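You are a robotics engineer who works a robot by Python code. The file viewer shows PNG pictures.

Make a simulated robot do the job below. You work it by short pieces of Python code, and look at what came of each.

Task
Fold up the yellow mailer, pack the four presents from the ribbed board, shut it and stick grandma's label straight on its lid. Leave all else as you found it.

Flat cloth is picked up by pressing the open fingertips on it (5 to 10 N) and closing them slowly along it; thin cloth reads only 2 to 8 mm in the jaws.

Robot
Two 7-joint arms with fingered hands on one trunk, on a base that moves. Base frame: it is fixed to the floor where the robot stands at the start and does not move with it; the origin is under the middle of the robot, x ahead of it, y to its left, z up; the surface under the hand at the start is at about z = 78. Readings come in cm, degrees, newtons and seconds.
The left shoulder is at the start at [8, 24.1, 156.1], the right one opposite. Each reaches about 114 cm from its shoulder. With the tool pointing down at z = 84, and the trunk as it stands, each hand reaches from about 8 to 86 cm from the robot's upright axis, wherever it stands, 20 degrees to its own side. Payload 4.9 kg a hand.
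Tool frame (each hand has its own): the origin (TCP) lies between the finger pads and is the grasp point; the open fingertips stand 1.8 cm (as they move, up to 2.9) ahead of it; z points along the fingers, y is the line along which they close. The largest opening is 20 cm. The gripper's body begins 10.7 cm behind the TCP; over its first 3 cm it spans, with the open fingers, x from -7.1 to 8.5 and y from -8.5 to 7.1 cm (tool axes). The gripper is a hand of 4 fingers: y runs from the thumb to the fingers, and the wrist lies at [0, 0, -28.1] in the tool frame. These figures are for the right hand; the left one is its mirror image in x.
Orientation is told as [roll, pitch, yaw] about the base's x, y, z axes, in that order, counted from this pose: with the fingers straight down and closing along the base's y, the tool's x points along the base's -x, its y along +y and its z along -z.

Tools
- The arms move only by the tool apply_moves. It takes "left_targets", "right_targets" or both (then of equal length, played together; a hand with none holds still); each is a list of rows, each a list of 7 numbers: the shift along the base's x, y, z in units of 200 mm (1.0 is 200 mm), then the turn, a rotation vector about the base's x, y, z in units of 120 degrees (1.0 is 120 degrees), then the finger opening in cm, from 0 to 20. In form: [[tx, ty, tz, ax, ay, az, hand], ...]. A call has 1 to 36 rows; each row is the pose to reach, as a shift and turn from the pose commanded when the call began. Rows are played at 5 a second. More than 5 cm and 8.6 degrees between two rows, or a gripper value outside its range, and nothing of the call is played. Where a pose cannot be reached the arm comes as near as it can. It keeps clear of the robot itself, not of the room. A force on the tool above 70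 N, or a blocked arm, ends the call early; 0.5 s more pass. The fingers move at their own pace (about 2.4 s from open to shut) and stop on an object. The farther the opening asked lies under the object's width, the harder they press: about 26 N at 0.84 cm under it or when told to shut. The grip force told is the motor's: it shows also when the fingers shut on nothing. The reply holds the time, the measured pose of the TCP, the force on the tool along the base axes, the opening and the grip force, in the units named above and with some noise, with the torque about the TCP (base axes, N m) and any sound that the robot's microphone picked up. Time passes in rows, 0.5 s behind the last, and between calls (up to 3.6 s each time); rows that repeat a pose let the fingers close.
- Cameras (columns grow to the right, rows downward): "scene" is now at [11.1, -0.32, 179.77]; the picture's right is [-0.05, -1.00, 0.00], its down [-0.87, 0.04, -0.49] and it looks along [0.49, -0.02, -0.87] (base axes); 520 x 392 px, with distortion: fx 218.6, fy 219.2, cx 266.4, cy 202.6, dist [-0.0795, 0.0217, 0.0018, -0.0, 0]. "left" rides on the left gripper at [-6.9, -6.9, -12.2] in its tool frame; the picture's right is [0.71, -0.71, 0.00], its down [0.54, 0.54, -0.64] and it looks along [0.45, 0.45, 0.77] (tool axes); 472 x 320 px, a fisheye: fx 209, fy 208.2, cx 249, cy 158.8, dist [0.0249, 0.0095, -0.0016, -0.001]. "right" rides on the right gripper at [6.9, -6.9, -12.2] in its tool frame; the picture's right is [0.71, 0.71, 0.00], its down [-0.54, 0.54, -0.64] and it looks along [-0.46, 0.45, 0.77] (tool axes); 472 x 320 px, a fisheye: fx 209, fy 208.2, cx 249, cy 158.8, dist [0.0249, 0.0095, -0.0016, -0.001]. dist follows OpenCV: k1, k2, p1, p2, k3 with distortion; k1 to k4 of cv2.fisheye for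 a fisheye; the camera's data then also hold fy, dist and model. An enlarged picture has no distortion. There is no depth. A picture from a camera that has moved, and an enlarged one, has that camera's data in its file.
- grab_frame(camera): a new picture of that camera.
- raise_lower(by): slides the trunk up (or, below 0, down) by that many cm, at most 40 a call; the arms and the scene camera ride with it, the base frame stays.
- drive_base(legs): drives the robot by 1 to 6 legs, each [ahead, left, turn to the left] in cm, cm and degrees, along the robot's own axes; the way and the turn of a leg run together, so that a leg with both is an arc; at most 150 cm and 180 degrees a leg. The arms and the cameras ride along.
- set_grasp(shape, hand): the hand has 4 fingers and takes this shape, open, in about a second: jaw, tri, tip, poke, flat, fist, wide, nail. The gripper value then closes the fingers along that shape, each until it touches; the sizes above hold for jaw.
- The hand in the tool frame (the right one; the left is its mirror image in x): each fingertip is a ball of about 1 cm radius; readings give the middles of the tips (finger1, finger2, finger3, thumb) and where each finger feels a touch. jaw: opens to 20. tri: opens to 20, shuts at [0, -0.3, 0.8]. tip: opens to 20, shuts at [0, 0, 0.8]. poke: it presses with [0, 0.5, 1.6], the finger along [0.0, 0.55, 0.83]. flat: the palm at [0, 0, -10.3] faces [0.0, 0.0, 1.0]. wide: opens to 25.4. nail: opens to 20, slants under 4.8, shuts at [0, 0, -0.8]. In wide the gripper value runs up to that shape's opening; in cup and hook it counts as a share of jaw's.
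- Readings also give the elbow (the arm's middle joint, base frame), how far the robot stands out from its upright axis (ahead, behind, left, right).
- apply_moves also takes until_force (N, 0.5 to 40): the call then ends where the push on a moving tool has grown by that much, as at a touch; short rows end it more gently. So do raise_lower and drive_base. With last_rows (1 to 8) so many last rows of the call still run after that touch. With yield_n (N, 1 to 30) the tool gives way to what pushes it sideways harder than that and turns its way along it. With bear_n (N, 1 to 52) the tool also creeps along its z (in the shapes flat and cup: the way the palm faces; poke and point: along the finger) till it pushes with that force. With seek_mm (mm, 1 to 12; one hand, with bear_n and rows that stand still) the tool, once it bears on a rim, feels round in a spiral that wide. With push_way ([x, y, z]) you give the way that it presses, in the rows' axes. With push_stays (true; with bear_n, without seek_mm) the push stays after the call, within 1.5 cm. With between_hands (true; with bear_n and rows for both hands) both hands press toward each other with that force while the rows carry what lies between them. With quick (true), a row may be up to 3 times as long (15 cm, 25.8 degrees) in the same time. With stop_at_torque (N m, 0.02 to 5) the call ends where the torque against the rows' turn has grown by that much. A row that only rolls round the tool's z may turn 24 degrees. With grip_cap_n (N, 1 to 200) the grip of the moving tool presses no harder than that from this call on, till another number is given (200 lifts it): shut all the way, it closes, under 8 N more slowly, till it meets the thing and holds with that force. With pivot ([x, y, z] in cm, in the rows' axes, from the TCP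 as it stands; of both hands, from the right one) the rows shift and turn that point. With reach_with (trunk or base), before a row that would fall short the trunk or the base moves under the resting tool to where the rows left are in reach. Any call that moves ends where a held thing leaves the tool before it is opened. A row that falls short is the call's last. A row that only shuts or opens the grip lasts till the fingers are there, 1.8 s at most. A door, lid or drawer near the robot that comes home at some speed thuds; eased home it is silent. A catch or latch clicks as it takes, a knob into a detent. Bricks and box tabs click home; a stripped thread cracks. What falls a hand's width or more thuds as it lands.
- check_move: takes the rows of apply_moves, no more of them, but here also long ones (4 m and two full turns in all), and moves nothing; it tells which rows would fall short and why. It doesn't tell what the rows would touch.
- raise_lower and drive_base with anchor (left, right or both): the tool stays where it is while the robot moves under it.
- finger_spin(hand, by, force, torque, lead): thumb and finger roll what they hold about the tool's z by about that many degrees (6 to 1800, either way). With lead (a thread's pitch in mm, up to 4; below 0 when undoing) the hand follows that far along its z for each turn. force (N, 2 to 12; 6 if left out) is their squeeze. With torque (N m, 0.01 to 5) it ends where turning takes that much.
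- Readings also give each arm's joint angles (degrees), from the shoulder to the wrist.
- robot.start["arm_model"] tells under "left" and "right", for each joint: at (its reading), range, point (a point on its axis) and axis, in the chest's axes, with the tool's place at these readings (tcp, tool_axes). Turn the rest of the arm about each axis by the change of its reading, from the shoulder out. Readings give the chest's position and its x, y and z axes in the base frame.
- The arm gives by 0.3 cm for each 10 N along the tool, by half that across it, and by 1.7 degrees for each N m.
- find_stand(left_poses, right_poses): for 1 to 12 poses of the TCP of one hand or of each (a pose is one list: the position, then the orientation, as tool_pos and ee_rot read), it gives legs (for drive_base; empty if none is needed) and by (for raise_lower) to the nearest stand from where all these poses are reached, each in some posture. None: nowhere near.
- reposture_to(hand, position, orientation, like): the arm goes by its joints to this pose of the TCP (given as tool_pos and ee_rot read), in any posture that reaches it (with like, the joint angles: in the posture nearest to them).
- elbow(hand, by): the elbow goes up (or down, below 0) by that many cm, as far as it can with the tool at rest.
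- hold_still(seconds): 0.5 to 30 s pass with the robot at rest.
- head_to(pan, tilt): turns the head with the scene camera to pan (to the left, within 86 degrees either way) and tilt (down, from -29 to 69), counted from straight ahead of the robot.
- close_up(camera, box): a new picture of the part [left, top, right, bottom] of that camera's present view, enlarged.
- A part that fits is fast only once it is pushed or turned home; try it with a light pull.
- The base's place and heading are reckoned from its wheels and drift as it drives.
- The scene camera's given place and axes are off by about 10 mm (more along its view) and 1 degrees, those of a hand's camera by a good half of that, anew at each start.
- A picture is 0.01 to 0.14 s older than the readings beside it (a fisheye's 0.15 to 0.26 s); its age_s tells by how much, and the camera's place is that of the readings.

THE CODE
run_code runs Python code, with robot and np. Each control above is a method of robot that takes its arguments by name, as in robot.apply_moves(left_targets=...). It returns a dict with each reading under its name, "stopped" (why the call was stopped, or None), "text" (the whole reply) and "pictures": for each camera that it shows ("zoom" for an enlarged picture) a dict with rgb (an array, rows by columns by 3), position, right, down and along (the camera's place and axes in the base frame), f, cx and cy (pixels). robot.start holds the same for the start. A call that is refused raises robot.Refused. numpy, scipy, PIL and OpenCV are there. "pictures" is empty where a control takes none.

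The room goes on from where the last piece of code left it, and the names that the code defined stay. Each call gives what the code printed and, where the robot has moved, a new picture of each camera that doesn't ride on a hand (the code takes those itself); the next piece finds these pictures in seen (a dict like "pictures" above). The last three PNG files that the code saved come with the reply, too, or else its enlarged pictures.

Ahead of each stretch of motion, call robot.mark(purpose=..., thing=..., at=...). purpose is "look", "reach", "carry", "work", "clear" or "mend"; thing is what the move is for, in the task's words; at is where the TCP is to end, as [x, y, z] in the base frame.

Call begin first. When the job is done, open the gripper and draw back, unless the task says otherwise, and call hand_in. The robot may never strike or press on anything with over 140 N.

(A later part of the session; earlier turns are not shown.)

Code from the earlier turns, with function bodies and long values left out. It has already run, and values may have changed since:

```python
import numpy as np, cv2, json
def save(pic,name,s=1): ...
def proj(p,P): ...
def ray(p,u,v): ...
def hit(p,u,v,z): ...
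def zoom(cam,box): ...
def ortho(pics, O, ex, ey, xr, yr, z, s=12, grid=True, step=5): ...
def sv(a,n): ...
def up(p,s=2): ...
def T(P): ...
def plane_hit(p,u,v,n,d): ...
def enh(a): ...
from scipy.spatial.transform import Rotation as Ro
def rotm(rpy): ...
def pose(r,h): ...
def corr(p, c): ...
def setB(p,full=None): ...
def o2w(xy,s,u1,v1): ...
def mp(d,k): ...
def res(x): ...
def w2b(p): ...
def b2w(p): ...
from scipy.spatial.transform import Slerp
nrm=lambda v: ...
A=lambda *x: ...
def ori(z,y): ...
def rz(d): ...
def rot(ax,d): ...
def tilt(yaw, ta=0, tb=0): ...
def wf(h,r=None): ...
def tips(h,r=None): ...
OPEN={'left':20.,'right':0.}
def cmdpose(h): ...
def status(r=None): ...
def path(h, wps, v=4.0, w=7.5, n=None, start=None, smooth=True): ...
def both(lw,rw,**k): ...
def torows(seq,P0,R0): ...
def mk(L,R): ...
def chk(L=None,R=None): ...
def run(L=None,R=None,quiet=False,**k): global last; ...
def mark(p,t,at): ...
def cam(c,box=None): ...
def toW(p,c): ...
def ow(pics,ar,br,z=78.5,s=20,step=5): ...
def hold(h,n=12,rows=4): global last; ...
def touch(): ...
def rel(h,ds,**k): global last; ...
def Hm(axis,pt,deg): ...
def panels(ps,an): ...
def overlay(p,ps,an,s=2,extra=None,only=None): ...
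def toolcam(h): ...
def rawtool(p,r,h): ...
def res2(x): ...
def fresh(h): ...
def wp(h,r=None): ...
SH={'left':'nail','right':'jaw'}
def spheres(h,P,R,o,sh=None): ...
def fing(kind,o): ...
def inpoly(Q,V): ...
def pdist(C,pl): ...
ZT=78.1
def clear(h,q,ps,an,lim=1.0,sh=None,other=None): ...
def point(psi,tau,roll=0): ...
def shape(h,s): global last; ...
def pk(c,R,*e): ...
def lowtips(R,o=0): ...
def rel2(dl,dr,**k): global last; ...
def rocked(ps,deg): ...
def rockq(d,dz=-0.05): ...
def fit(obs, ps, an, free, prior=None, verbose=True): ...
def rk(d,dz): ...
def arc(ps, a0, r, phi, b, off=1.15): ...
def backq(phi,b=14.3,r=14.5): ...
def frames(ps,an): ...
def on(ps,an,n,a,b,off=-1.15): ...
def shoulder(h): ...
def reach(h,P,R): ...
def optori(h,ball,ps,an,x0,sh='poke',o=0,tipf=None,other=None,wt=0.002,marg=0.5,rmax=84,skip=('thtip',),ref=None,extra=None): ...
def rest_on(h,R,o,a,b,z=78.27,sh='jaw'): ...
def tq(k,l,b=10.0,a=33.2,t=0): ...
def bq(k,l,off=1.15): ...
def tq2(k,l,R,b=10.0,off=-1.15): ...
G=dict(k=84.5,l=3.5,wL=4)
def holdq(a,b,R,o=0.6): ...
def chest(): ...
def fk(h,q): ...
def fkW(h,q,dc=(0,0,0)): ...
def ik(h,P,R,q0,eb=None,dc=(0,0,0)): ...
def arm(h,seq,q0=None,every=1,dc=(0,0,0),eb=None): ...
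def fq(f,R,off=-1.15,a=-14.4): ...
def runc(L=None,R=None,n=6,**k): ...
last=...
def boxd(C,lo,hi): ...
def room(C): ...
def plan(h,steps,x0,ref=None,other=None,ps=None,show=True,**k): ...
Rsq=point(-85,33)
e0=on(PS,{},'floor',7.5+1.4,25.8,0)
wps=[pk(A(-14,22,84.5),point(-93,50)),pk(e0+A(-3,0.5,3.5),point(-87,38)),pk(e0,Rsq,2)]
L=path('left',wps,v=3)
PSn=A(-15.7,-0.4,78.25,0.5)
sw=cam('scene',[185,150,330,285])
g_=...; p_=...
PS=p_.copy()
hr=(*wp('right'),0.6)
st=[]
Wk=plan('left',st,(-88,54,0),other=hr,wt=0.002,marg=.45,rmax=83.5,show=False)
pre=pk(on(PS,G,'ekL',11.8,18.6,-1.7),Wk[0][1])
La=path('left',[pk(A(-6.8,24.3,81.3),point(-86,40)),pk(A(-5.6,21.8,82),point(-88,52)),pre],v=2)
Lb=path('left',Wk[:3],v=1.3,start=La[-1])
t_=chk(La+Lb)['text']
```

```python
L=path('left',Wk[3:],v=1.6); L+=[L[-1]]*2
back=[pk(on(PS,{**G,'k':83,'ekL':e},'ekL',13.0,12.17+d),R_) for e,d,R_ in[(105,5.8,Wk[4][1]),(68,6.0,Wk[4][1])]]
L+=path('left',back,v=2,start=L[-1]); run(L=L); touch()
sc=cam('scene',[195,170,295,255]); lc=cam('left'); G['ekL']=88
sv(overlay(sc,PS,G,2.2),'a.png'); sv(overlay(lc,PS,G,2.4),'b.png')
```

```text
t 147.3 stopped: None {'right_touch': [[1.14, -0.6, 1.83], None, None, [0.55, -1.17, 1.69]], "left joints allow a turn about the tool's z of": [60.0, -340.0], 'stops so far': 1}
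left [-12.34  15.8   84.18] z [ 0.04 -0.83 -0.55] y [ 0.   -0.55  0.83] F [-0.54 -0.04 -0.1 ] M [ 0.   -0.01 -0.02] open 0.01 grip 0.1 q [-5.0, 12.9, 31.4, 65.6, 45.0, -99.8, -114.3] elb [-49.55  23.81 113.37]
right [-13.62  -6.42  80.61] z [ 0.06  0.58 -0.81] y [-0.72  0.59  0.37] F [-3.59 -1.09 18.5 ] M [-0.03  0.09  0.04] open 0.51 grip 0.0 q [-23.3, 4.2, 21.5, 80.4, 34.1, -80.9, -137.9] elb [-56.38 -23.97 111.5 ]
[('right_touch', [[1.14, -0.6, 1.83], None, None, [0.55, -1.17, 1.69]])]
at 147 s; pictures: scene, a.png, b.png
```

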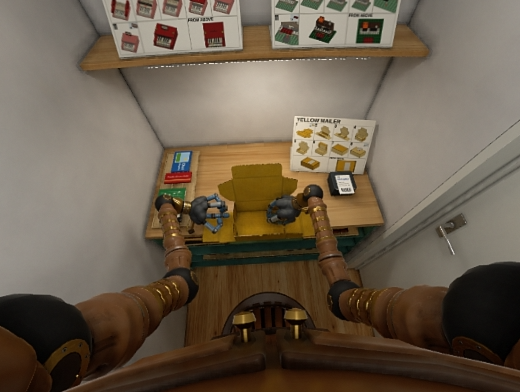

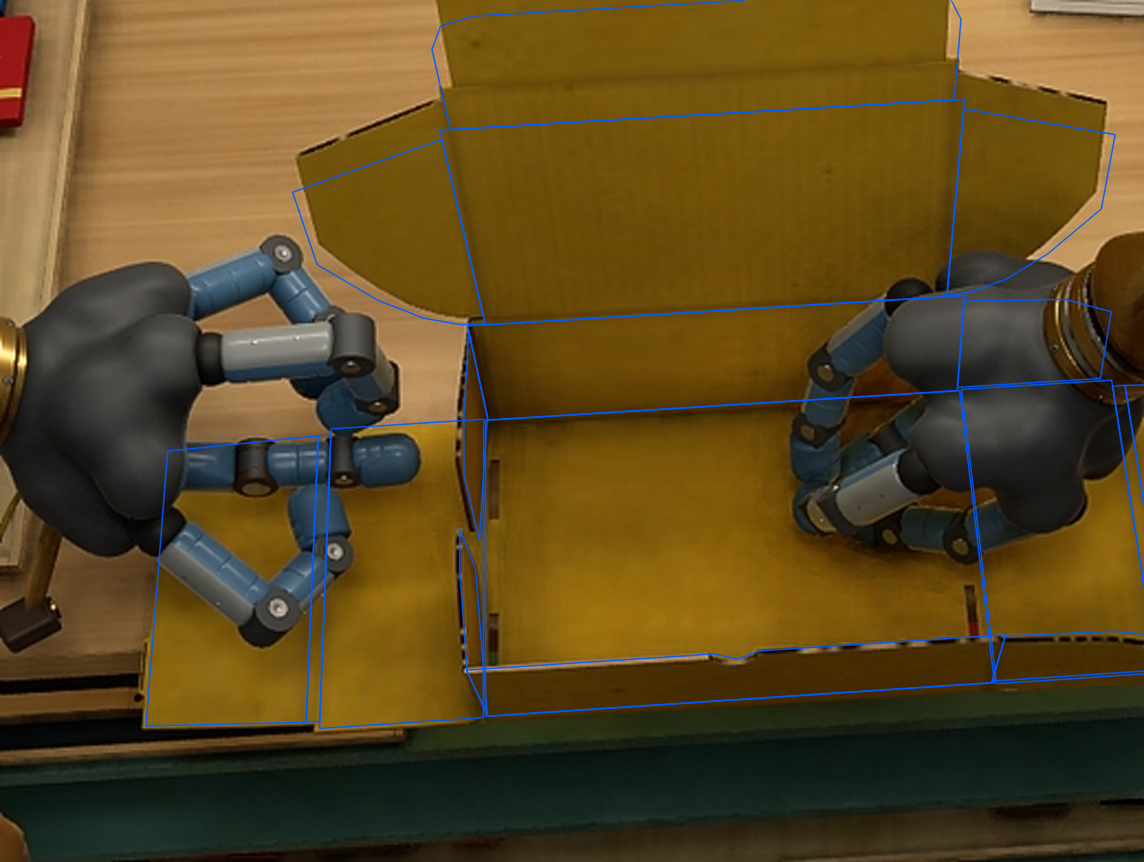

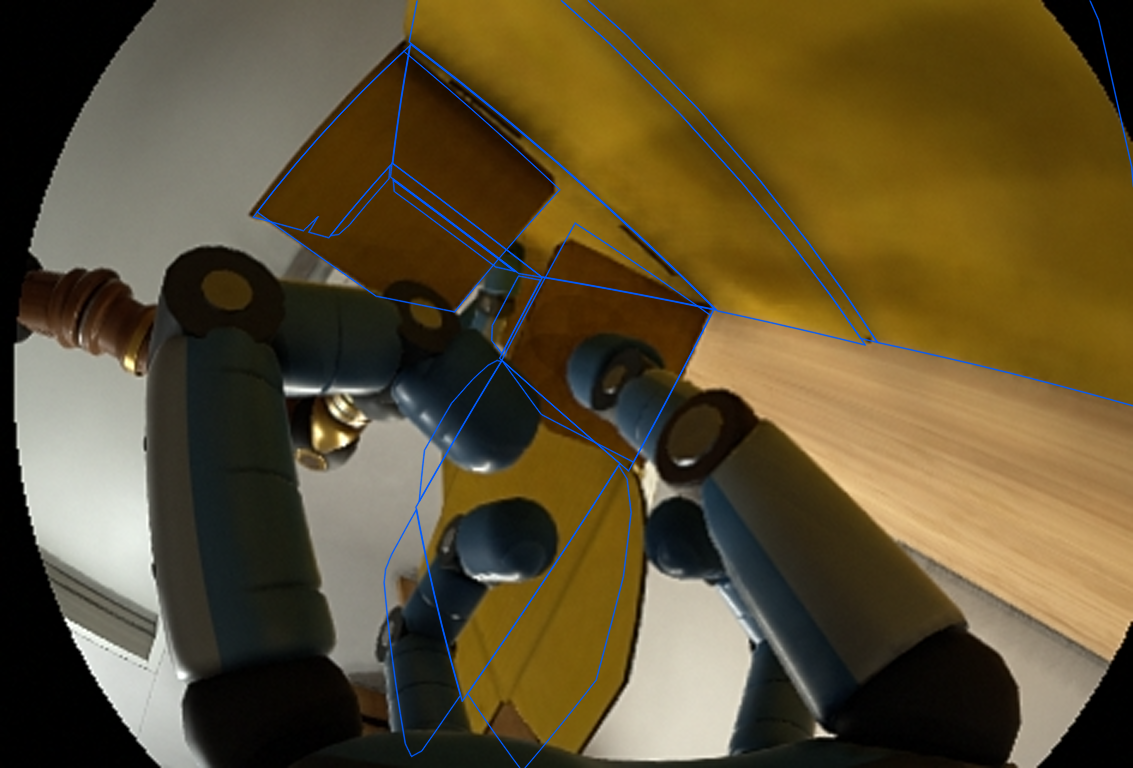

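```python
sw=cam('scene',[185,150,330,285])
p_,g_=fit([(sc,2.2,[('wL',5,(298,157)),('wR',5,(1105,104)),('l',2,(441,88)),('l',1,(955,62)),('k',(1,2),(700,305)),('k',2,(470,319)),('iL',1,(143,727)),('oL',1,(315,730)),('ekL',4,(475,533)),('efL',3,(459,529))]),
 (lc,2.4,[('ekL',4,(563,240)),('ekL',2,(541,421)),('ekL',1,(632,466)),('efL',4,(557,187)),('efL',3,(455,311)),('efL',2,(378,295)),('f',5,(251,214))])],PS,G,['a','b','yaw','f','k','l','ekL','efL','wL'],prior=dict(l=1.5))
PS=p_.copy(); G=dict(g_); pn=panels(PS,G); print(pn['ekL']-PS[:3],pn['efL']-PS[:3])
sv(overlay(cam('left',[170,50,320,210]),PS,G,2.2),'a.png')
```

```text
{'a': (-15.98, 0.1), 'b': (-0.58, 0.1), 'yaw': (-0.26, 0.3), 'f': (86.59, 0.6), 'k': (77.43, 0.8), 'l': (1.97, 1.0), 'ekL': (88.37, 1.3), 'efL': (86.54, 1.2), 'wL': (4.31, 2.2)} rms cm 0.1
[[ 8.12 12.13  0.29]
 [ 9.7  12.13  7.37]
 [ 4.71 12.29  8.12]
 [ 2.08 12.37  7.44]
 [ 0.85 12.38  1.91]] [[-7.96 12.21  0.3 ]
 [-8.39 12.21  7.54]
 [-3.36 12.49  7.49]
 [-0.87 12.62  6.39]
 [-0.54 12.62  0.74]]
at 147 s; pictures: a.png
```

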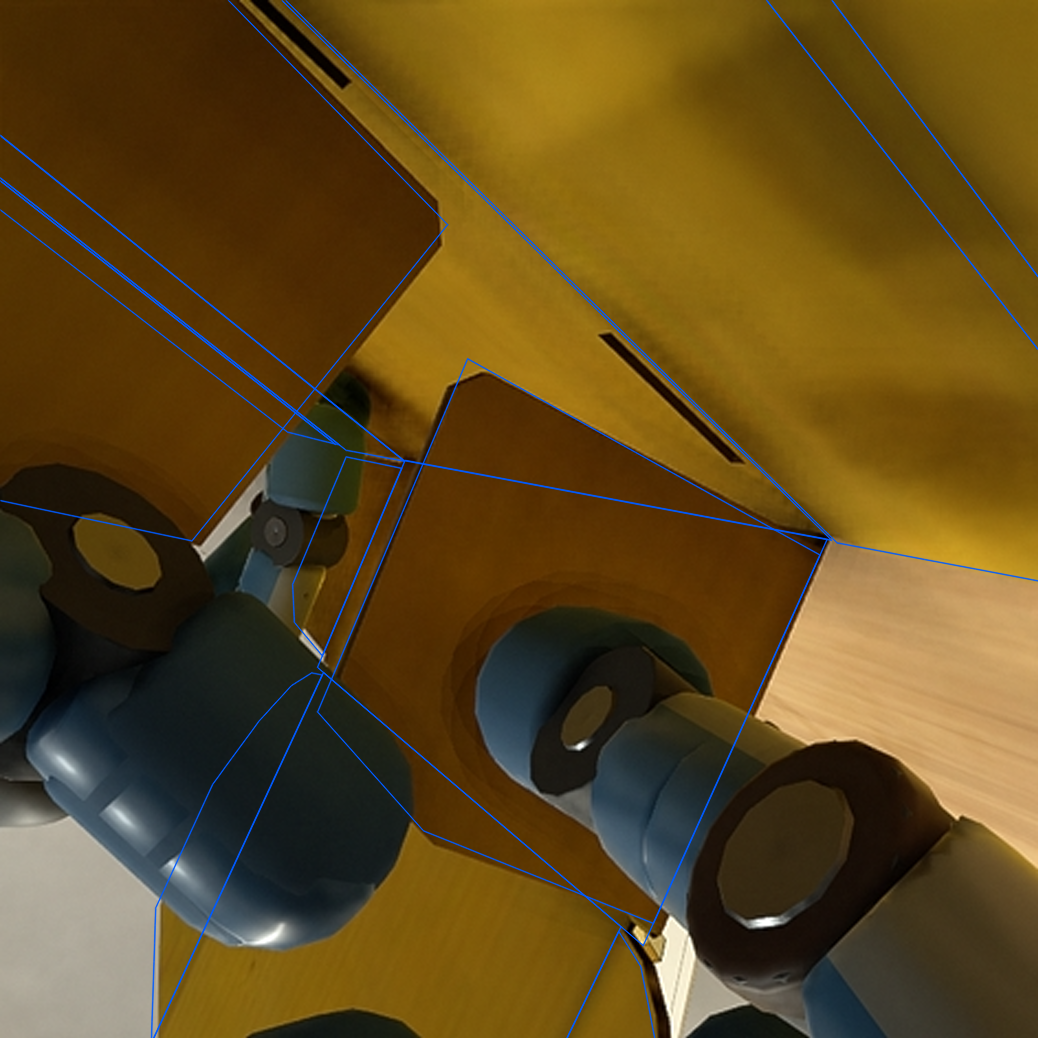

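```python
hr=(*wp('right'),0.6)
st=[]
for o,r,a_ in [(0,0,-6.2),(15,4,-5.8),(33,7,-5),(50,8,-4.2),(68,8,-3.6),(86,8,-3.2)]:
    an={**G,'oL':o,'rL':r,'iL':r}; st.append((an,on(PS,an,'iL',a_,26.3)))
Ws=plan('left',st,(-52,54,8),ref=(-58,54,5),other=hr,wt=0.002,marg=.4)
c0=on(PS,G,'iL',-6.3,26.3,-1.5); R0s=Ws[0][1]
app=[pk(A(-15,21,86),point(-80,55,2)),pk(A(-26.5,27,82.5),point(-58,55,6)),pk(c0+A(-4.6,1.5,0.3),R0s),pk(c0+A(-2.5,0.8,0),R0s,2),pk(c0,R0s,2)]
La=path('left',app,v=3)
for l in La: C,r_,nm=spheres('left',*l); print(clear('left',l,PS,G,lim=.4),round(float((room(C)-r_).min()),1))
arm('left',La,every=3); print(chk(La)['text'][:50])
```

```text
[-22.07  25.74  77.1 ] [-57.96  58.87   9.89] 0.11 {'iL:thd': 0.1} [  10   -6   27   73   62  -83 -122] 
[-21.67  25.46  81.54] [-58.07  53.85   5.13] 0.0 {} [   4  -10   27   86   59  -83 -105] 
[-20.88  23.44  86.11] [-58.07  53.85   5.13] 0.0 {} [  2 -12  26  95  59 -83 -98] 
[-20.09  20.47  89.28] [-58.07  53.85   5.13] 0.0 {} [  0 -14  23 101  59 -81 -91] 
[-19.51  16.64  91.41] [-58.07  53.85   5.13] 0.0 {} [ -1 -16  19 105  58 -78 -86] 
[-19.13  12.34  92.25] [-58.07  53.85   5.13] 0.0 {} [ -3 -17  15 108  56 -74 -81] 
{} 4.6
{} 5.2
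{} 6.4
{} 6.1
{} 5.3
{} 4.8
{} 4.9
{} 4.8
{} 4.2
{} 4.3
{} 3.1
{'table:f3d': 0.0} 1.4
   left 0 [  -2   11   30   70   46 -101 -112] [-51  24 113] 
   left 3 [ -39    1   72   82   51  -99 -109] [-59  25 111] 
   left 6 [   4  -13   30   90   61  -88 -108] [-70  24 112] 
   left 9 [   9   -9   30   75   63  -85 -123] [-67  24 111] 
   left 11 [  12   -5   25   72   61  -83 -122] [-64  24 111] 
every row is in reach
left fingertips at the last
at 147 s; pictures: scene
```

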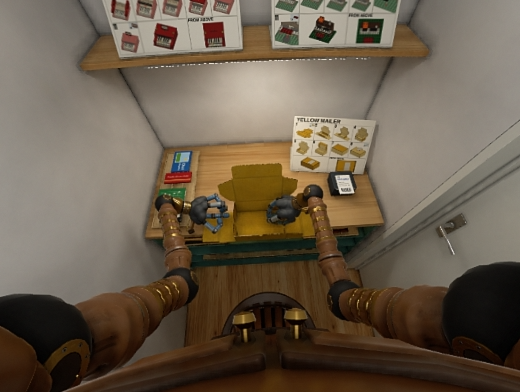

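```python
import inspect
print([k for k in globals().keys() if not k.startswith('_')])
print(PS,G,SH,OPEN)
print(status())
p=cam('scene',[185,150,330,285]); sv(overlay(p,PS,G,1) if False else p['rgb'],'a.png') if 'sv' in globals() else None
```

```text
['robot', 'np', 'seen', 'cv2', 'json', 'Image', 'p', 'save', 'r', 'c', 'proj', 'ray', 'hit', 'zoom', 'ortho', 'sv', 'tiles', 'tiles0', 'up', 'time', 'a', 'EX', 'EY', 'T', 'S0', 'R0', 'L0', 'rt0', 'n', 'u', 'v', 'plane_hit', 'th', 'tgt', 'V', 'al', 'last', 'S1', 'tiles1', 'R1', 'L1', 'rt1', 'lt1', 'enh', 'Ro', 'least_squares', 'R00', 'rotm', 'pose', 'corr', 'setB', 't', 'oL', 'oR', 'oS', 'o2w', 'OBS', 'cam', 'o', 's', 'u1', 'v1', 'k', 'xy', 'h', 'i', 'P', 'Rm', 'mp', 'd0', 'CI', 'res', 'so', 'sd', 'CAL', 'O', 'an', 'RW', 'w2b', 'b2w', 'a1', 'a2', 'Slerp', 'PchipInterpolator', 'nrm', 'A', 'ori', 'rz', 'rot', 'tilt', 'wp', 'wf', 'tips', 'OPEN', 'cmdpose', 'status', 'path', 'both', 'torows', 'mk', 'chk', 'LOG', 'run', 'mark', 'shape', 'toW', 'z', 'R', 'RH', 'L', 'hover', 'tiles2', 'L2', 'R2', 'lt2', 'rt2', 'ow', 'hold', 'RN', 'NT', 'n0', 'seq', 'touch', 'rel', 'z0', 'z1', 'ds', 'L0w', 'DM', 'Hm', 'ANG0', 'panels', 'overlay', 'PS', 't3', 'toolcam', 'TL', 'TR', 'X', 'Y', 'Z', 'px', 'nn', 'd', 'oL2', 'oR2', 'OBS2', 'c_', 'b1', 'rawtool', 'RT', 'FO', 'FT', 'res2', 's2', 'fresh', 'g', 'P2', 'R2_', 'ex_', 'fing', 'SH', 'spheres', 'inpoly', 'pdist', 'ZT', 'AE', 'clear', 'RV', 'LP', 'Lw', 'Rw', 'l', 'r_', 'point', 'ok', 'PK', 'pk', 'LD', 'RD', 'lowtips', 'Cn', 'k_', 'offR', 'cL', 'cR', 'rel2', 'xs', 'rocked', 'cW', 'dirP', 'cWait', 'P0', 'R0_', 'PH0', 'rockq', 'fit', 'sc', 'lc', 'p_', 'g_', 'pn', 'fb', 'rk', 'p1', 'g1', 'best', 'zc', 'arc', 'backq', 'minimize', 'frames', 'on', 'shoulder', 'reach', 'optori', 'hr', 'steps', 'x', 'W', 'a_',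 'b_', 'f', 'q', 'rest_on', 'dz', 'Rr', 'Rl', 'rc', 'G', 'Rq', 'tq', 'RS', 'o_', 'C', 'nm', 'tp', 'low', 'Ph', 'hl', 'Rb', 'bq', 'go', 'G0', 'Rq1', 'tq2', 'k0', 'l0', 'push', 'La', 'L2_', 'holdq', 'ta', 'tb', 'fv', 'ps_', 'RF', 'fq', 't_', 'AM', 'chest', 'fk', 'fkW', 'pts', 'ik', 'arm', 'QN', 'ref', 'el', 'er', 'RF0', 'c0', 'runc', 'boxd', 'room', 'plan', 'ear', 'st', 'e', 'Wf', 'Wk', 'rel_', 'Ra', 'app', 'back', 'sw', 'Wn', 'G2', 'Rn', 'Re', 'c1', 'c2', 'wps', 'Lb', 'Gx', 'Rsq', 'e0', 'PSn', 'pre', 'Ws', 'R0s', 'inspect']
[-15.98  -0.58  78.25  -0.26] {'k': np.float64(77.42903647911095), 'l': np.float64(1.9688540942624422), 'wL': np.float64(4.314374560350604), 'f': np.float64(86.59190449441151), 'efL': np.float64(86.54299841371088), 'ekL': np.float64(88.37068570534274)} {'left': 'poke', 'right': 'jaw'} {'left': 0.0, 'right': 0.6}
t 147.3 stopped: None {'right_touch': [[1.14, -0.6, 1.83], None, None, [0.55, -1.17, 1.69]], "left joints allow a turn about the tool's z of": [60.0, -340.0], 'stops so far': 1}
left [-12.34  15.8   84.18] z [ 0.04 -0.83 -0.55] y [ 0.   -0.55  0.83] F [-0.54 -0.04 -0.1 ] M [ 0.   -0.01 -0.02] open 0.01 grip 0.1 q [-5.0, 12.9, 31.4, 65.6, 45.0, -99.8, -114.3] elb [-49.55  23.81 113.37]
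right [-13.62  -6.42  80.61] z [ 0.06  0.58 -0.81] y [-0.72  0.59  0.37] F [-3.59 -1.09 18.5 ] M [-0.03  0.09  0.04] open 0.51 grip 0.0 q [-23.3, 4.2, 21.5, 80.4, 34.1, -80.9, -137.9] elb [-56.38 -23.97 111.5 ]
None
at 147 s; pictures: a.png
```

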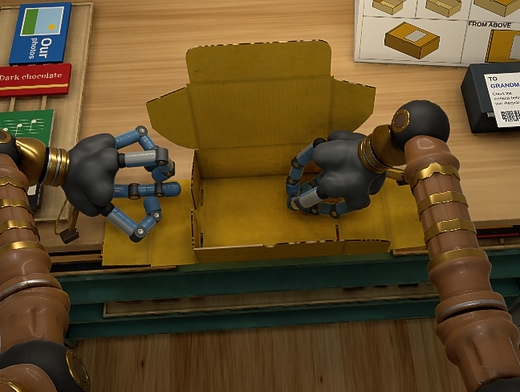

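```python
oth=(*wp('right'),0.6)
print('c0',c0)
def flapstate(ballang,flex):
    pass
steps=[]
for o_ in (0,18,38,56,72,88):
    fl=0 if o_==0 else 12
    an_={**G,'oL':o_,'rL':fl,'iL':fl}
    steps.append((an_,on(PS,an_,'iL',-5.9,26.2)))
Ws=plan('left',steps,(-58,58,0),other=oth)
R0s=Ws[0][1]; c0=steps[0][1]
print(c0)
app=[(A(-15.2,22,86.4),point(-80,55.5,2),0),pk(c0+A(-4.8,0.6,5.4),R0s),pk(c0+A(-4.8,1.0,0),R0s),pk(c0+A(-2.6,0.5,-0.35),R0s,2),pk(c0+A(-0.2,0,-0.3),R0s,2)]
La=path('left',app)
for q in La: print(np.round(q[0],1),clear('left',q,PS,G,lim=.6,other=oth),round(float((room(spheres('left',*q)[0])-spheres('left',*q)[1]).min()),1))
arm('left',La+Ws,every=3)
print(chk(La+path('left',Ws,start=La[-1],v=3))['text'])
```

```text
c0 [-22.17  25.74  76.75]
[-21.77  25.64  77.1 ] [-55.19  63.35  13.52] 0.47 {'iL:thd': 0.1} [  13   -5   26   69   66  -83 -128] 
[-21.77  24.58  83.69] [-55.19  63.35  13.52] 0.0 {} [   4  -11   28   84   70  -82 -117] 
[-21.78  21.95  87.72] [-55.19  63.35  13.52] 0.0 {} [   2  -15   26   93   71  -79 -110] 
[-21.8   18.53  90.38] [-55.19  63.35  13.52] 0.0 {} [   0  -19   22  100   71  -75 -104] 
[-21.82  14.93  91.75] [-55.19  63.35  13.52] 0.0 {} [  -1  -21   18  104   70  -71 -101] 
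[-21.83  11.09  92.08] [-55.19  63.35  13.52] 0.0 {} [ -2 -22  14 106  69 -66 -98] 
[-21.77  25.64  77.1 ]
[-13.5  19.2  85.8] {} 4.7
[-15.1  21.9  86.4] {} 5.7
[-18.1  23.8  86.1] {} 6.1
[-22.3  25.4  85.2] {} 5.0
[-25.9  26.6  83.9] {} 4.5
[-27.1  27.2  82.2] {} 4.7
[-27.1  27.5  77.9] {} 4.4
[-26.2  27.3  76.9] {} 4.6
[-24.2  26.9  76.9] {'iL:thtip': 0.5} 3.4
[-22.5  26.5  76.9] {'iL:thd': 0.4, 'iL:thtip': 0.4, 'table:f3d': 0.2} 1.8
   left 0 [  -3   10   32   71   46 -102 -112] [-52  24 113] 
   left 3 [   9   -6   26   85   60  -95 -114] [-64  24 111] 
   left 6 [   7  -11   32   74   69  -84 -128] [-68  24 111] 
   left 9 [  13   -5   26   69   66  -83 -129] [-64  24 111] 
   left 12 [   2  -15   26   93   71  -79 -110] [-72  24 112] 
   left 15 [ -2 -22  14 106  69 -66 -98] [-76  24 113] 
every row is in reach
left fingertips at the last pose, as now bent (base frame): [[51.4, 23.3, 92.9], [54.2, 21.9, 96.7], [58.1, 23.7, 94.3], [55.5, 19.4, 91.5]]
at 147 s; pictures: scene
```

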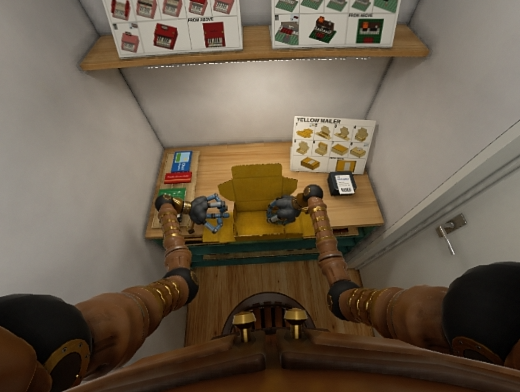

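```python
mark('reach','mailer left side flap',La[-1][0])
ok=runc(La[:8],n=8)
pl=cam('left'); sc=cam('scene',[185,150,330,285])
sv(overlay(pl,PS,G,2,extra=tips('left')[3]),'a.png'); sv(overlay(sc,PS,G,2,extra=tips('left')[3]),'b.png')
```

```text
t 149.7 stopped: None {'right_touch': [[0.98, -0.57, 1.83], None, None, [0.48, -1.18, 1.73]], "left joints allow a turn about the tool's z of": [40.0, -300.0], 'stops so far': 1}
left [-26.1   27.5   76.62] z [ 0.51 -0.73 -0.45] y [ 0.06 -0.49  0.87] F [-0.81 -0.62  0.3 ] M [0.01 0.03 0.01] open 0.01 grip 0.0 q [-1.5, -9.9, 38.2, 71.3, 70.9, -81.7, -128.9] elb [-67.46  25.44 111.48]
right [-13.6   -6.42  80.59] z [ 0.06  0.58 -0.81] y [-0.72  0.59  0.37] F [-3.29 -2.61 17.9 ] M [-0.04  0.02 -0.01] open 0.52 grip 0.0 q [-23.3, 4.4, 21.5, 80.1, 34.0, -80.9, -138.0] elb [-56.07 -24.31 111.71]
at 150 s; pictures: scene, a.png, b.png
```

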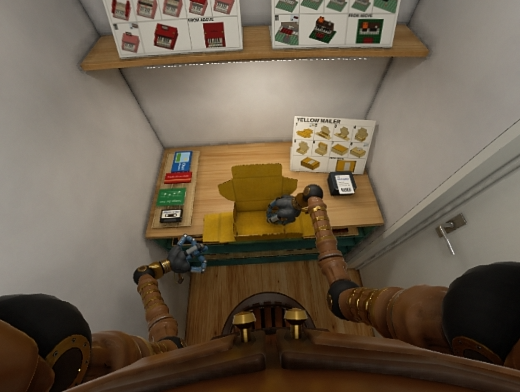

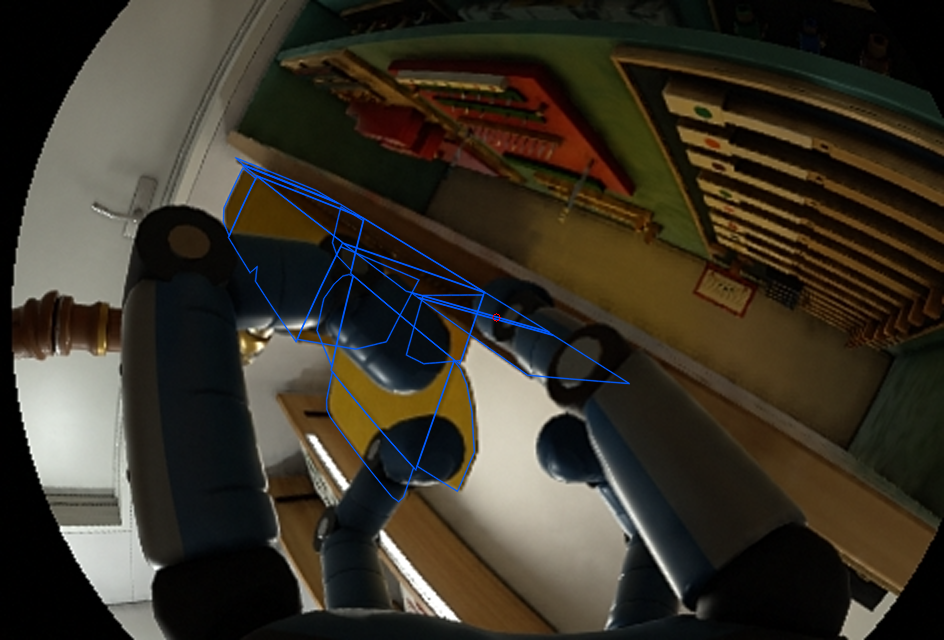

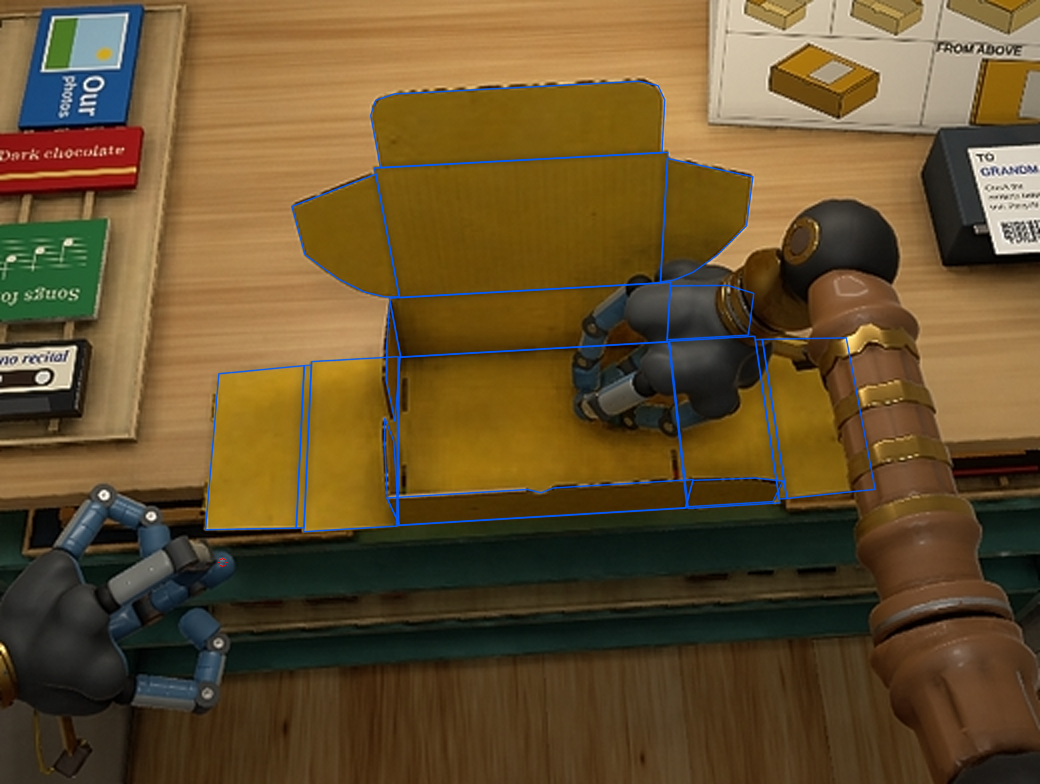

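```python
mark('work','fold mailer left side up',Ws[-1][0])
L=path('left',[pk(c0+A(-2.2,0.4,-0.35),R0s,2),pk(c0+A(-0.2,0,-0.25),R0s,2),pk(c0+A(-0.1,0,1.5),R0s,2)]+[w+(3,) for w in Ws[1:4]])
print(len(L))
run(L)
touch()
pl=cam('left'); sc=cam('scene',[185,150,330,285])
sv(overlay(pl,PS,steps[3][0],2,extra=tips('left')[3]),'a.png'); sv(overlay(sc,PS,steps[3][0],2,extra=tips('left')[3]),'b.png')
```

```text
8
t 151.9 stopped: None {'left_touch': [None, None, None, [-0.27, 0.72, 1.21]], 'right_touch': [[1.11, -0.64, 1.8], None, None, [0.51, -1.19, 1.76]], "left joints allow a turn about the tool's z of": [70.0, -280.0], 'stops so far': 1}
left [-22.32  19.38  90.32] z [ 0.5  -0.73 -0.45] y [ 0.06 -0.49  0.87] F [0.49 0.13 0.2 ] M [-0.05 -0.   -0.02] open 0.01 grip 0.1 q [-3.5, -19.2, 24.5, 99.9, 72.0, -74.1, -104.1] elb [-73.83  25.1  112.43]
right [-13.62  -6.4   80.59] z [ 0.06  0.58 -0.81] y [-0.72  0.59  0.37] F [-4.17 -1.71 18.4 ] M [-0.04  0.1   0.02] open 0.58 grip 0.1 q [-23.3, 4.5, 21.5, 80.0, 34.0, -80.9, -138.0] elb [-56.07 -24.31 111.71]
[('left_touch', [None, None, None, [-0.27, 0.72, 1.21]]), ('right_touch', [[1.11, -0.64, 1.8], None, None, [0.51, -1.19, 1.76]])]
at 152 s; pictures: scene, a.png, b.png
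```

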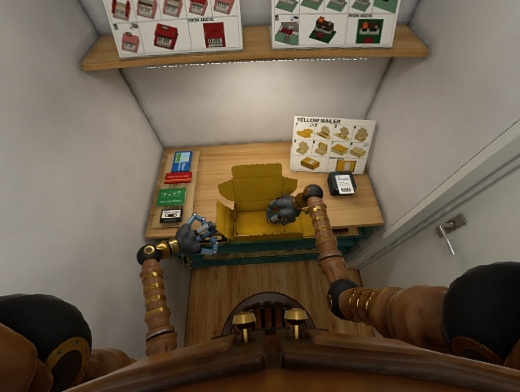

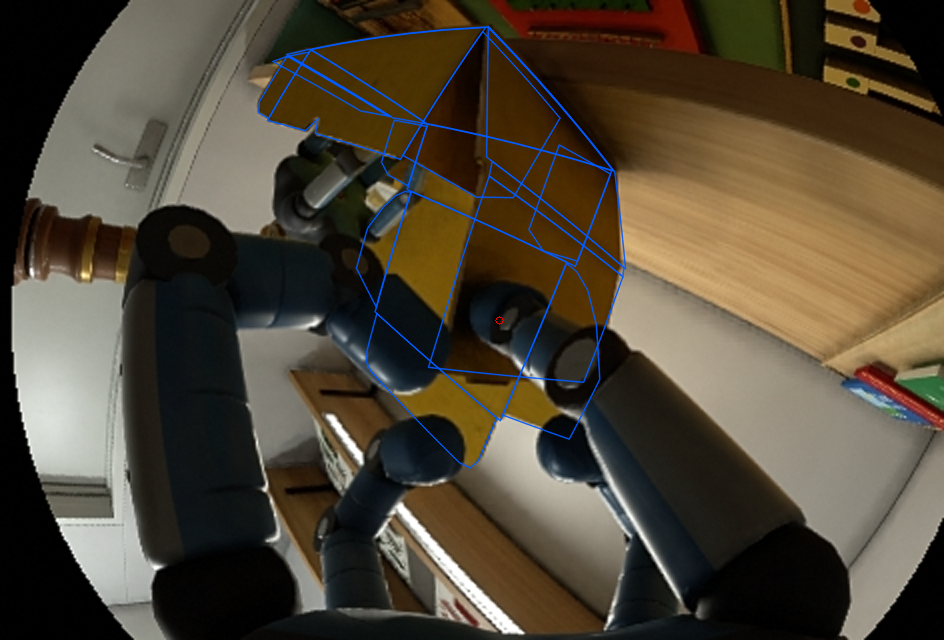

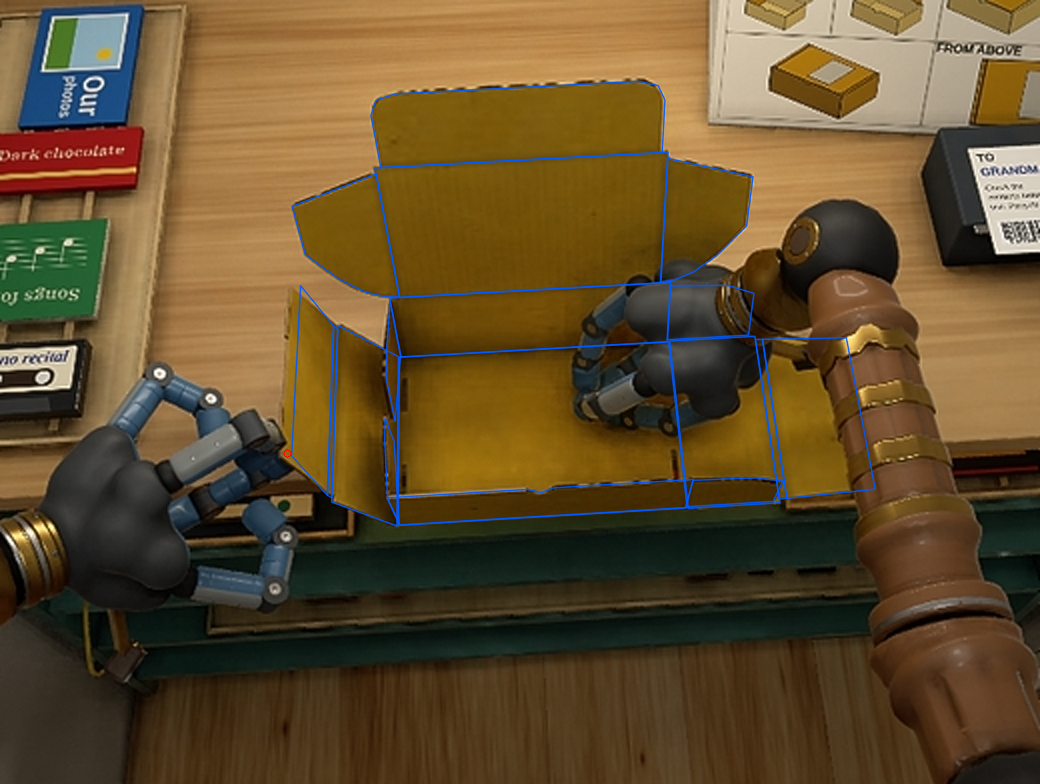

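```python
def fl2w(ps,a,b,z): return (frames(ps,{})['floor']@A(a,b,z,1))[:3]
def jawq(h,lead,trail,a=0.,ps=None,ta=0):
    ps=PS if ps is None else ps; s=1 if h=='left' else -1
    lead,trail=np.array(lead,float),np.array(trail,float); d=lead-trail; sep=np.linalg.norm(d); lam=np.degrees(np.arctan2(d[1],-d[0]))
    R=rz(ps[3])@tilt(-135 if s>0 else -45,ta,-s*lam); mid=(lead+trail)/2
    return (fl2w(ps,a,s*mid[0],mid[1])-0.85*R[:,2],R,max(2*(sep/np.sqrt(2)-1),0.))
def ballbz(an,bb,n='iL'):
    p=on((0,0,0,0),an,n,0,bb); return p[1:]
def side(o,t,n='L'): return {'o'+n:o,'r'+n:t/2,'i'+n:t/2}
def tr(lead,sep,lam): return np.array(lead)+sep*A(np.cos(np.radians(lam)),-np.sin(np.radians(lam)))
ROLL=[]
for o_,t_,bb,sep,lam in [(43,0,27.6,8.5,38),(60,14,27.2,8.5,38),(76,16,26.9,8.5,38),(90,18,26.7,8.5,38)]:
    ld=ballbz(side(o_,t_),bb); ROLL.append((o_,t_,ld,tr(ld,sep,lam)))
for t_,bb,zt,bt in [(45,26.7,7.2,14.6),(70,26.7,6.6,13.6),(95,26.7,6.0,13.55),(120,26.6,5.2,13.55),(145,26.1,4.5,13.55),(165,25.5,4.1,13.55),(180,25.2,4.0,13.55)]:
    ROLL.append((90,t_,ballbz(side(90,t_),bb),A(bt,zt)))
q_=last['left_joint angles']
oth=(*wp('right'),0.6)
for o_,t_,ld,tl in ROLL:
    q=jawq('left',ld,tl); an_={**G,**side(o_,t_)}
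    q_,el,er=ik('left',q[0],q[1],q_)
    C,r_,_=spheres('left',*q,'jaw')
    print(o_,t_,ld,tl,'o',round(q[2],1),'z',q[1][:,2],{k:v for k,v in clear('left',q,PS,an_,lim=.5,sh='jaw',other=oth).items()},round(float((room(C)-r_).min()),1),np.round(q_).astype(int))
```

```text
43 0 [24.3   9.53] [31.    4.29] o 10.0 z [-0.   -0.62 -0.79] {'iL:f1d': -0.4, 'iL:f1tip': 0.0, 'iL:f2d': -0.4, 'iL:f2tip': 0.0} 2.4 [  -3   11   35   80   27 -107  -71]
60 14 [19.42 13.14] [26.12  7.9 ] o 10.0 z [-0.   -0.62 -0.79] {'iL:f1d': 0.1, 'iL:f1tip': 0.0, 'iL:f2d': 0.1, 'iL:f2tip': 0.0} 7.9 [   0    7   23   88   34 -108  -60]
76 16 [15.31 14.3 ] [22.01  9.07] o 10.0 z [-0.   -0.62 -0.79] {'iL:f1d': 0.4, 'iL:f1tip': 0.0, 'iL:f2d': 0.4, 'iL:f2tip': 0.0} 11.6 [   5    5   12   92   37 -106  -54]
90 18 [11.6  14.36] [18.3   9.13] o 10.0 z [-0.   -0.62 -0.79] {'iL:f1tip': 0.1, 'iL:f2tip': 0.1} 14.4 [  13    4   -2   93   38 -103  -50]
90 45 [ 8.86 13.36] [14.6  7.2] o 9.9 z [-0.   -0.73 -0.68] {'iL:f1tip': 0.1, 'iL:f2tip': 0.1} 15.0 [ 14   4  -3  87  47 -99 -52]
90 70 [ 6.97 11.45] [13.6  6.6] o 9.6 z [-0.   -0.59 -0.81] {'efL:thtip': 0.1, 'ekL:f3tip': 0.2, 'oL:f3tip': 0.1, 'oL:thtip': 0.1, 'iL:f1tip': 0.1, 'iL:f2tip': 0.1} 16.7 [ 31   3 -27  91  38 -96 -46]
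90 95 [6.04 8.93] [13.55  6.  ] o 9.4 z [-0.   -0.36 -0.93] {'efL:thtip': 0.0, 'ekL:f3tip': 0.1, 'oL:f3tip': 0.0, 'oL:thtip': 0.0, 'iL:f1tip': 0.0, 'iL:f2tip': 0.0} 18.1 [ 42   4 -47  94  24 -94 -37]
90 120 [6.33 6.32] [13.55  5.2 ] o 8.3 z [-0.   -0.15 -0.99] {'efL:thd': 0.4, 'efL:thtip': -0.0, 'ekL:f3tip': 0.1, 'oL:f3d': 0.4, 'oL:f3tip': 0.1, 'oL:thd': 0.4, 'oL:thtip': 0.1, 'iL:f1tip': 0.1, 'iL:f2tip': 0.1} 18.9 [ 39   6 -53  93  13 -94 -29]
90 145 [7.86 4.45] [13.55  4.5 ] o 6.1 z [ 0.    0.01 -1.  ] {'efL:thd': 0.3, 'efL:thtip': -0.0, 'ekL:f3d': 0.4, 'ekL:f3tip': 0.1, 'oL:f3d': 0.4, 'oL:f3tip': 0.1, 'oL:thd': 0.4, 'oL:thtip': 0.0, 'iL:f1tip': 0.1, 'iL:f2tip': 0.1} 19.2 [ 33   7 -54  91   5 -95 -24]
90 165 [9.45 3.79] [13.55  4.1 ] o 3.8 z [ 0.    0.08 -1.  ] {'efL:thd': 0.2, 'efL:thtip': -0.1, 'ekL:f3d': 0.4, 'ekL:f3tip': 0.1, 'oL:f3d': 0.4, 'oL:f3tip': 0.1, 'oL:thd': 0.4, 'oL:thtip': 0.1, 'iL:f1tip': 0.1, 'iL:f2tip': 0.1} 19.2 [ 32   8 -54  89   2 -96 -23]
90 180 [10.6   3.55] [13.55  4.  ] o 2.2 z [ 0.    0.15 -0.99] {'efL:thd': 0.2, 'efL:thtip': -0.1, 'ekL:f3d': 0.4, 'ekL:f3tip': 0.1, 'oL:f3d': 0.3, 'oL:f3tip': 0.1, 'oL:thd': 0.3, 'oL:thtip': 0.0, 'iL:f1tip': 0.0, 'iL:f2tip': 0.0} 19.5 [ 30   9 -54  88  -1 -97 -21]
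at 152 s; pictures: none, as the robot has not moved
```

```python
Rj=jawq('left',*ROLL[0][2:])[1]
Psh=fl2w(PS,0,26.5,16.8)
Rmid=Slerp([0,1],Ro.from_matrix([R0s,Rj]))(0.45).as_matrix()
L1=path('left',[Ws[4]+(3,),pk(A(-21.83,11.4,92.05),R0s,2.5)])
L2=path('left',[pk(A(-21.0,20.5,92.6),Rmid,3.5),(Psh,Rj,0)],start=L1[-1])
for q in L2:
    for o_ in range(90,40,-1):
        cl=clear('left',q,PS,{**G,**side(o_,10 if o_>70 else 4)},lim=0.0,other=oth)
        if cl: break
    print(np.round(q[0],1),o_,cl)
print(clear('left',(Psh,Rj,20),PS,{**G,**side(43,0)},lim=3,sh='jaw'))
print(chk(L1+L2)['text'])
run(L1); touch()
sc=cam('scene',[185,150,330,285]); sv(overlay(sc,PS,{**G,**side(88,16)},2),'b.png')
```

```text
[-22.2  15.8  92.3] 77 {'iL:thtip': -0.0}
[-21.9  18.8  92.6] 68 {'iL:thtip': -0.1}
[-21.5  21.1  92.9] 60 {'iL:thtip': -0.2}
[-20.8  22.7  93.3] 41 {}
[-19.6  24.2  93.8] 41 {}
[-17.9  25.3  94.4] 41 {}
[-15.9  25.9  95. ] 41 {}
{}
every row is in reach
left fingertips at the last pose, as now bent (base frame): [[64.9, 31.3, 99.4], [69.4, 29.2, 99.5], [71.0, 32.6, 96.5], [66.8, 29.5, 94.4]]
t 153.1 stopped: None {'left_touch': [None, None, None, [-0.58, -0.16, 2.04]], 'right_touch': [[1.06, -0.62, 1.82], None, None, [0.46, -1.18, 1.67]], "left joints allow a turn about the tool's z of": [70.0, -200.0], 'stops so far': 1}
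left [-22.22  12.35  92.12] z [ 0.51 -0.73 -0.45] y [ 0.05 -0.49  0.87] F [ 0.05  0.58 -0.3 ] M [-0.   -0.01  0.02] open 0.01 grip 0.0 q [-4.6, -22.6, 15.9, 105.7, 69.5, -65.7, -98.3] elb [-76.35  25.32 113.12]
right [-13.61  -6.41  80.59] z [ 0.06  0.58 -0.81] y [-0.72  0.59  0.37] F [-3.18 -1.   18.1 ] M [-0.02  0.04  0.  ] open 0.59 grip 0.0 q [-23.2, 4.5, 21.5, 80.0, 34.0, -80.9, -138.1] elb [-56.07 -24.31 111.71]
[('left_touch', [None, None, None, [-0.58, -0.16, 2.04]]), ('right_touch', [[1.06, -0.62, 1.82], None, None, [0.46, -1.18, 1.67]])]
at 153 s; pictures: scene, b.png
```

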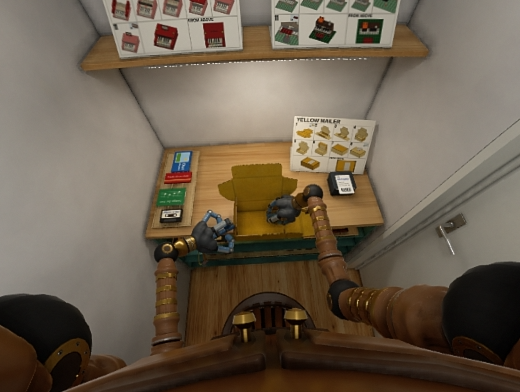

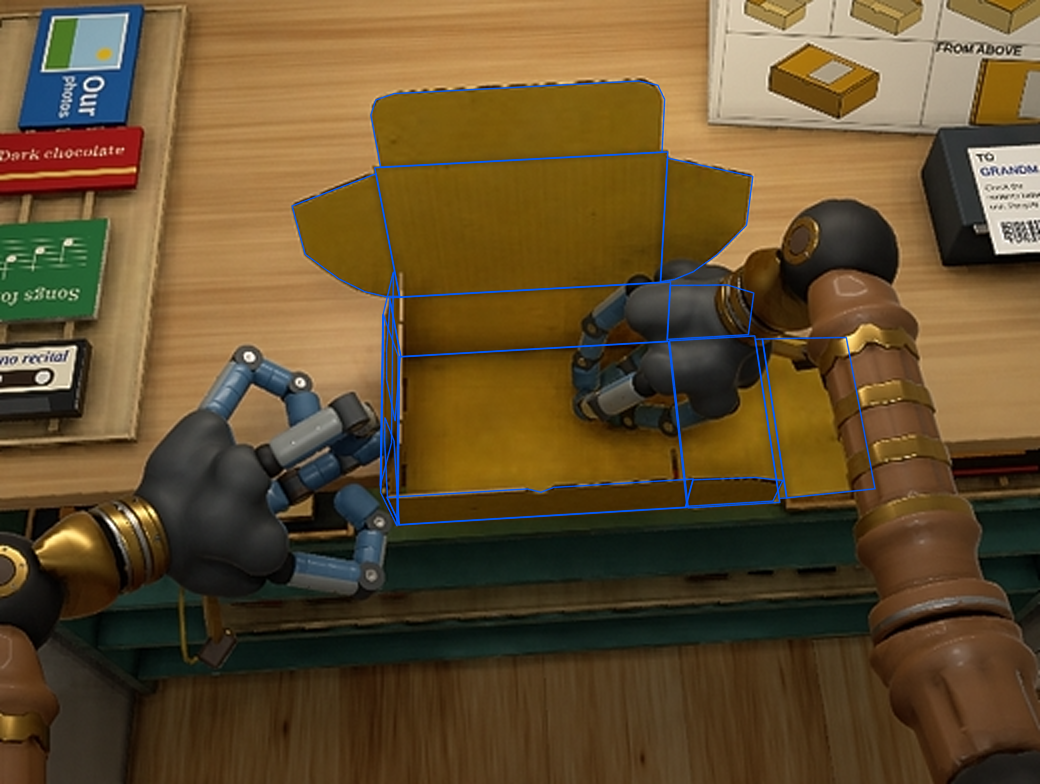

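```python
mark('reach','mailer left inner panel',Psh)
L2=path('left',[pk(A(-21.0,20.5,92.6),Rmid,3.5),(Psh,Rj,0)])
run(L2)
pl=cam('left'); sc=cam('scene',[185,150,330,285])
Gx={**G,**side(43,0)}
sv(overlay(pl,PS,Gx,2),'a.png'); sv(overlay(sc,PS,Gx,2),'b.png')
```

```text
t 155.7 stopped: None {'right_touch': [[0.97, -0.67, 1.83], None, None, [0.54, -1.25, 1.76]], "left joints allow a turn about the tool's z of": [110.0, -230.0], 'stops so far': 1}
left [-16.19  25.89  94.96] z [-0.   -0.62 -0.79] y [ 0.71 -0.56  0.43] F [-0.   -0.22 -0.8 ] M [-0.    0.03  0.  ] open 0.01 grip 0.0 q [13.7, 7.5, 11.4, 95.1, 36.6, -115.1, -57.2] elb [-53.36  25.78 112.58]
right [-13.6   -6.42  80.62] z [ 0.06  0.58 -0.81] y [-0.72  0.59  0.37] F [-1.72 -1.95 17.9 ] M [-0.03  0.05  0.03] open 0.5 grip 0.0 q [-23.3, 4.3, 21.5, 80.3, 34.1, -80.9, -138.0] elb [-56.14 -24.1  111.83]
at 156 s; pictures: scene, a.png, b.png
```

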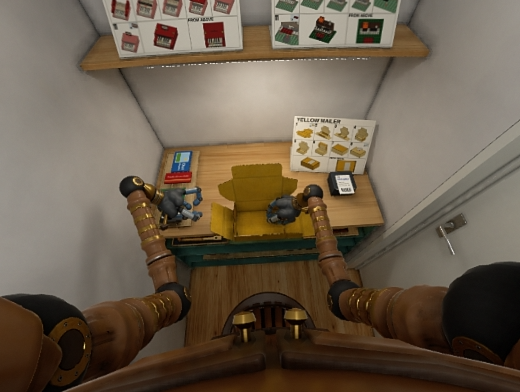

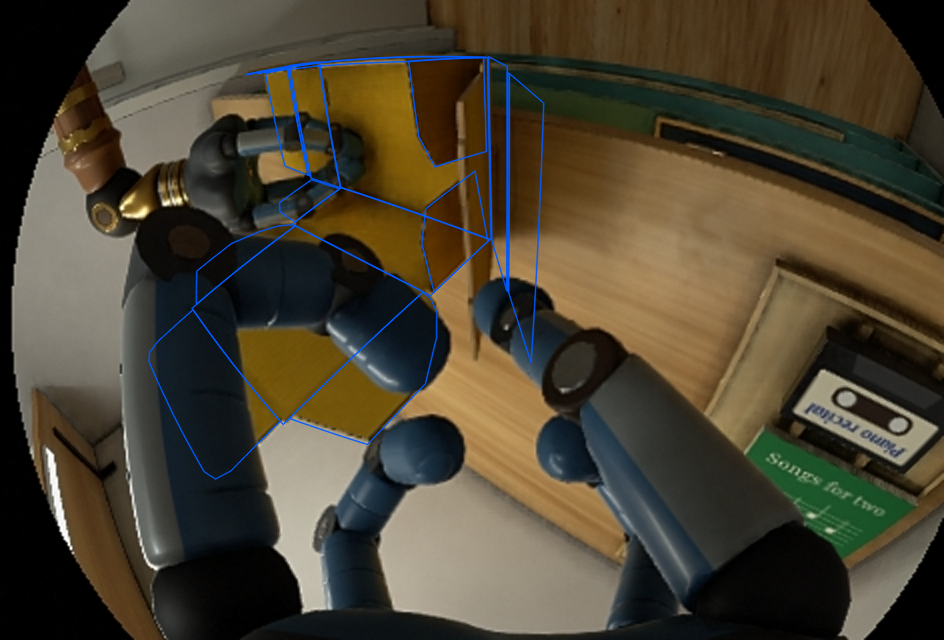

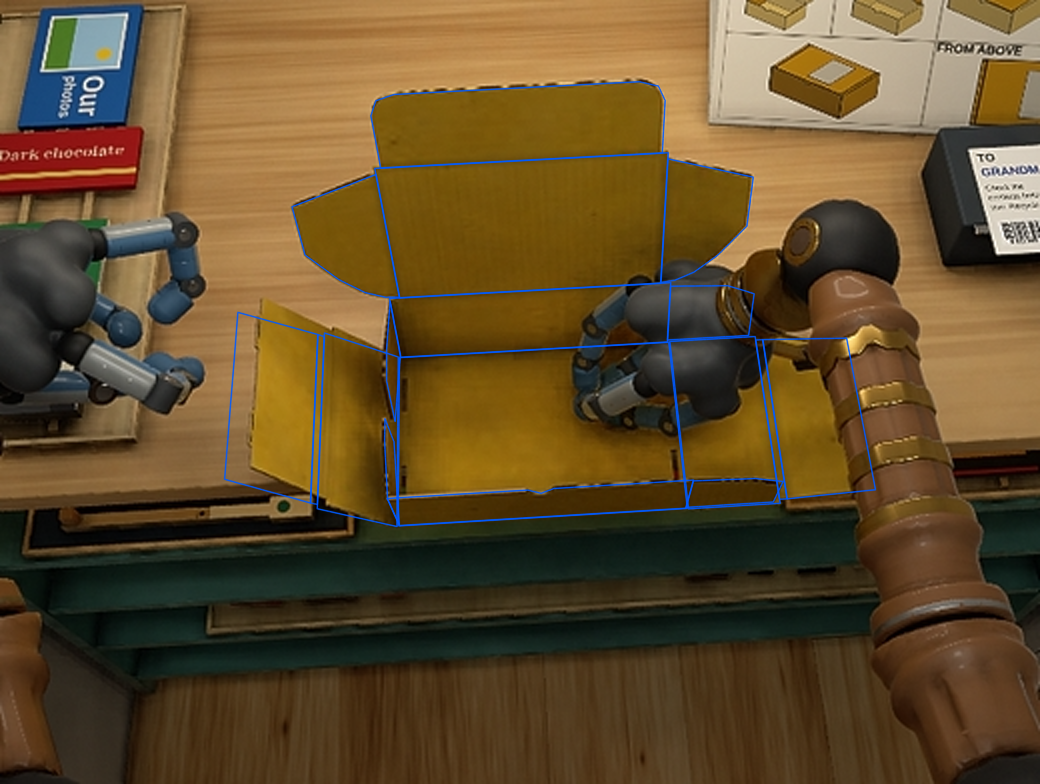

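```python
_,Gx=fit([(pl,2,[('iL',1,(461,103)),('iL',2,(475,359))]),(sc,2,[('iL',1,(251,466)),('iL',2,(262,299)),('oL',2,(332,328))])],PS,{**G,**side(55,0)},['oL','rL'],prior={'rL':10})
print(clear('left',(Psh,Rj,20),PS,Gx,lim=3,sh='jaw'))
shape('left','jaw'); status()
```

```text
{'oL': (51.2, 1.4), 'rL': (6.9, 2.8)} rms cm 0.1
{}
t 156.6 stopped: None {'right_touch': [[1.04, -0.58, 1.86], None, None, [0.52, -1.16, 1.68]], 'stops so far': 1}
left [-16.21  25.89  94.95] z [ 0.   -0.62 -0.79] y [ 0.71 -0.56  0.44] F [0.09 0.49 0.  ] M [ 0.01 -0.03  0.03] open 18.65 grip 0.0 q [13.6, 7.5, 11.5, 95.2, 36.6, -115.1, -57.3] elb [-53.46  25.86 112.14]
right [-13.61  -6.4   80.59] z [ 0.06  0.58 -0.81] y [-0.72  0.59  0.37] F [-2.56 -1.36 18.  ] M [-0.03 -0.01  0.01] open 0.63 grip 0.1 q [-23.3, 4.3, 21.5, 80.3, 34.1, -80.9, -138.0] elb [-56.14 -24.1  111.83]
at 157 s; pictures: scene
```

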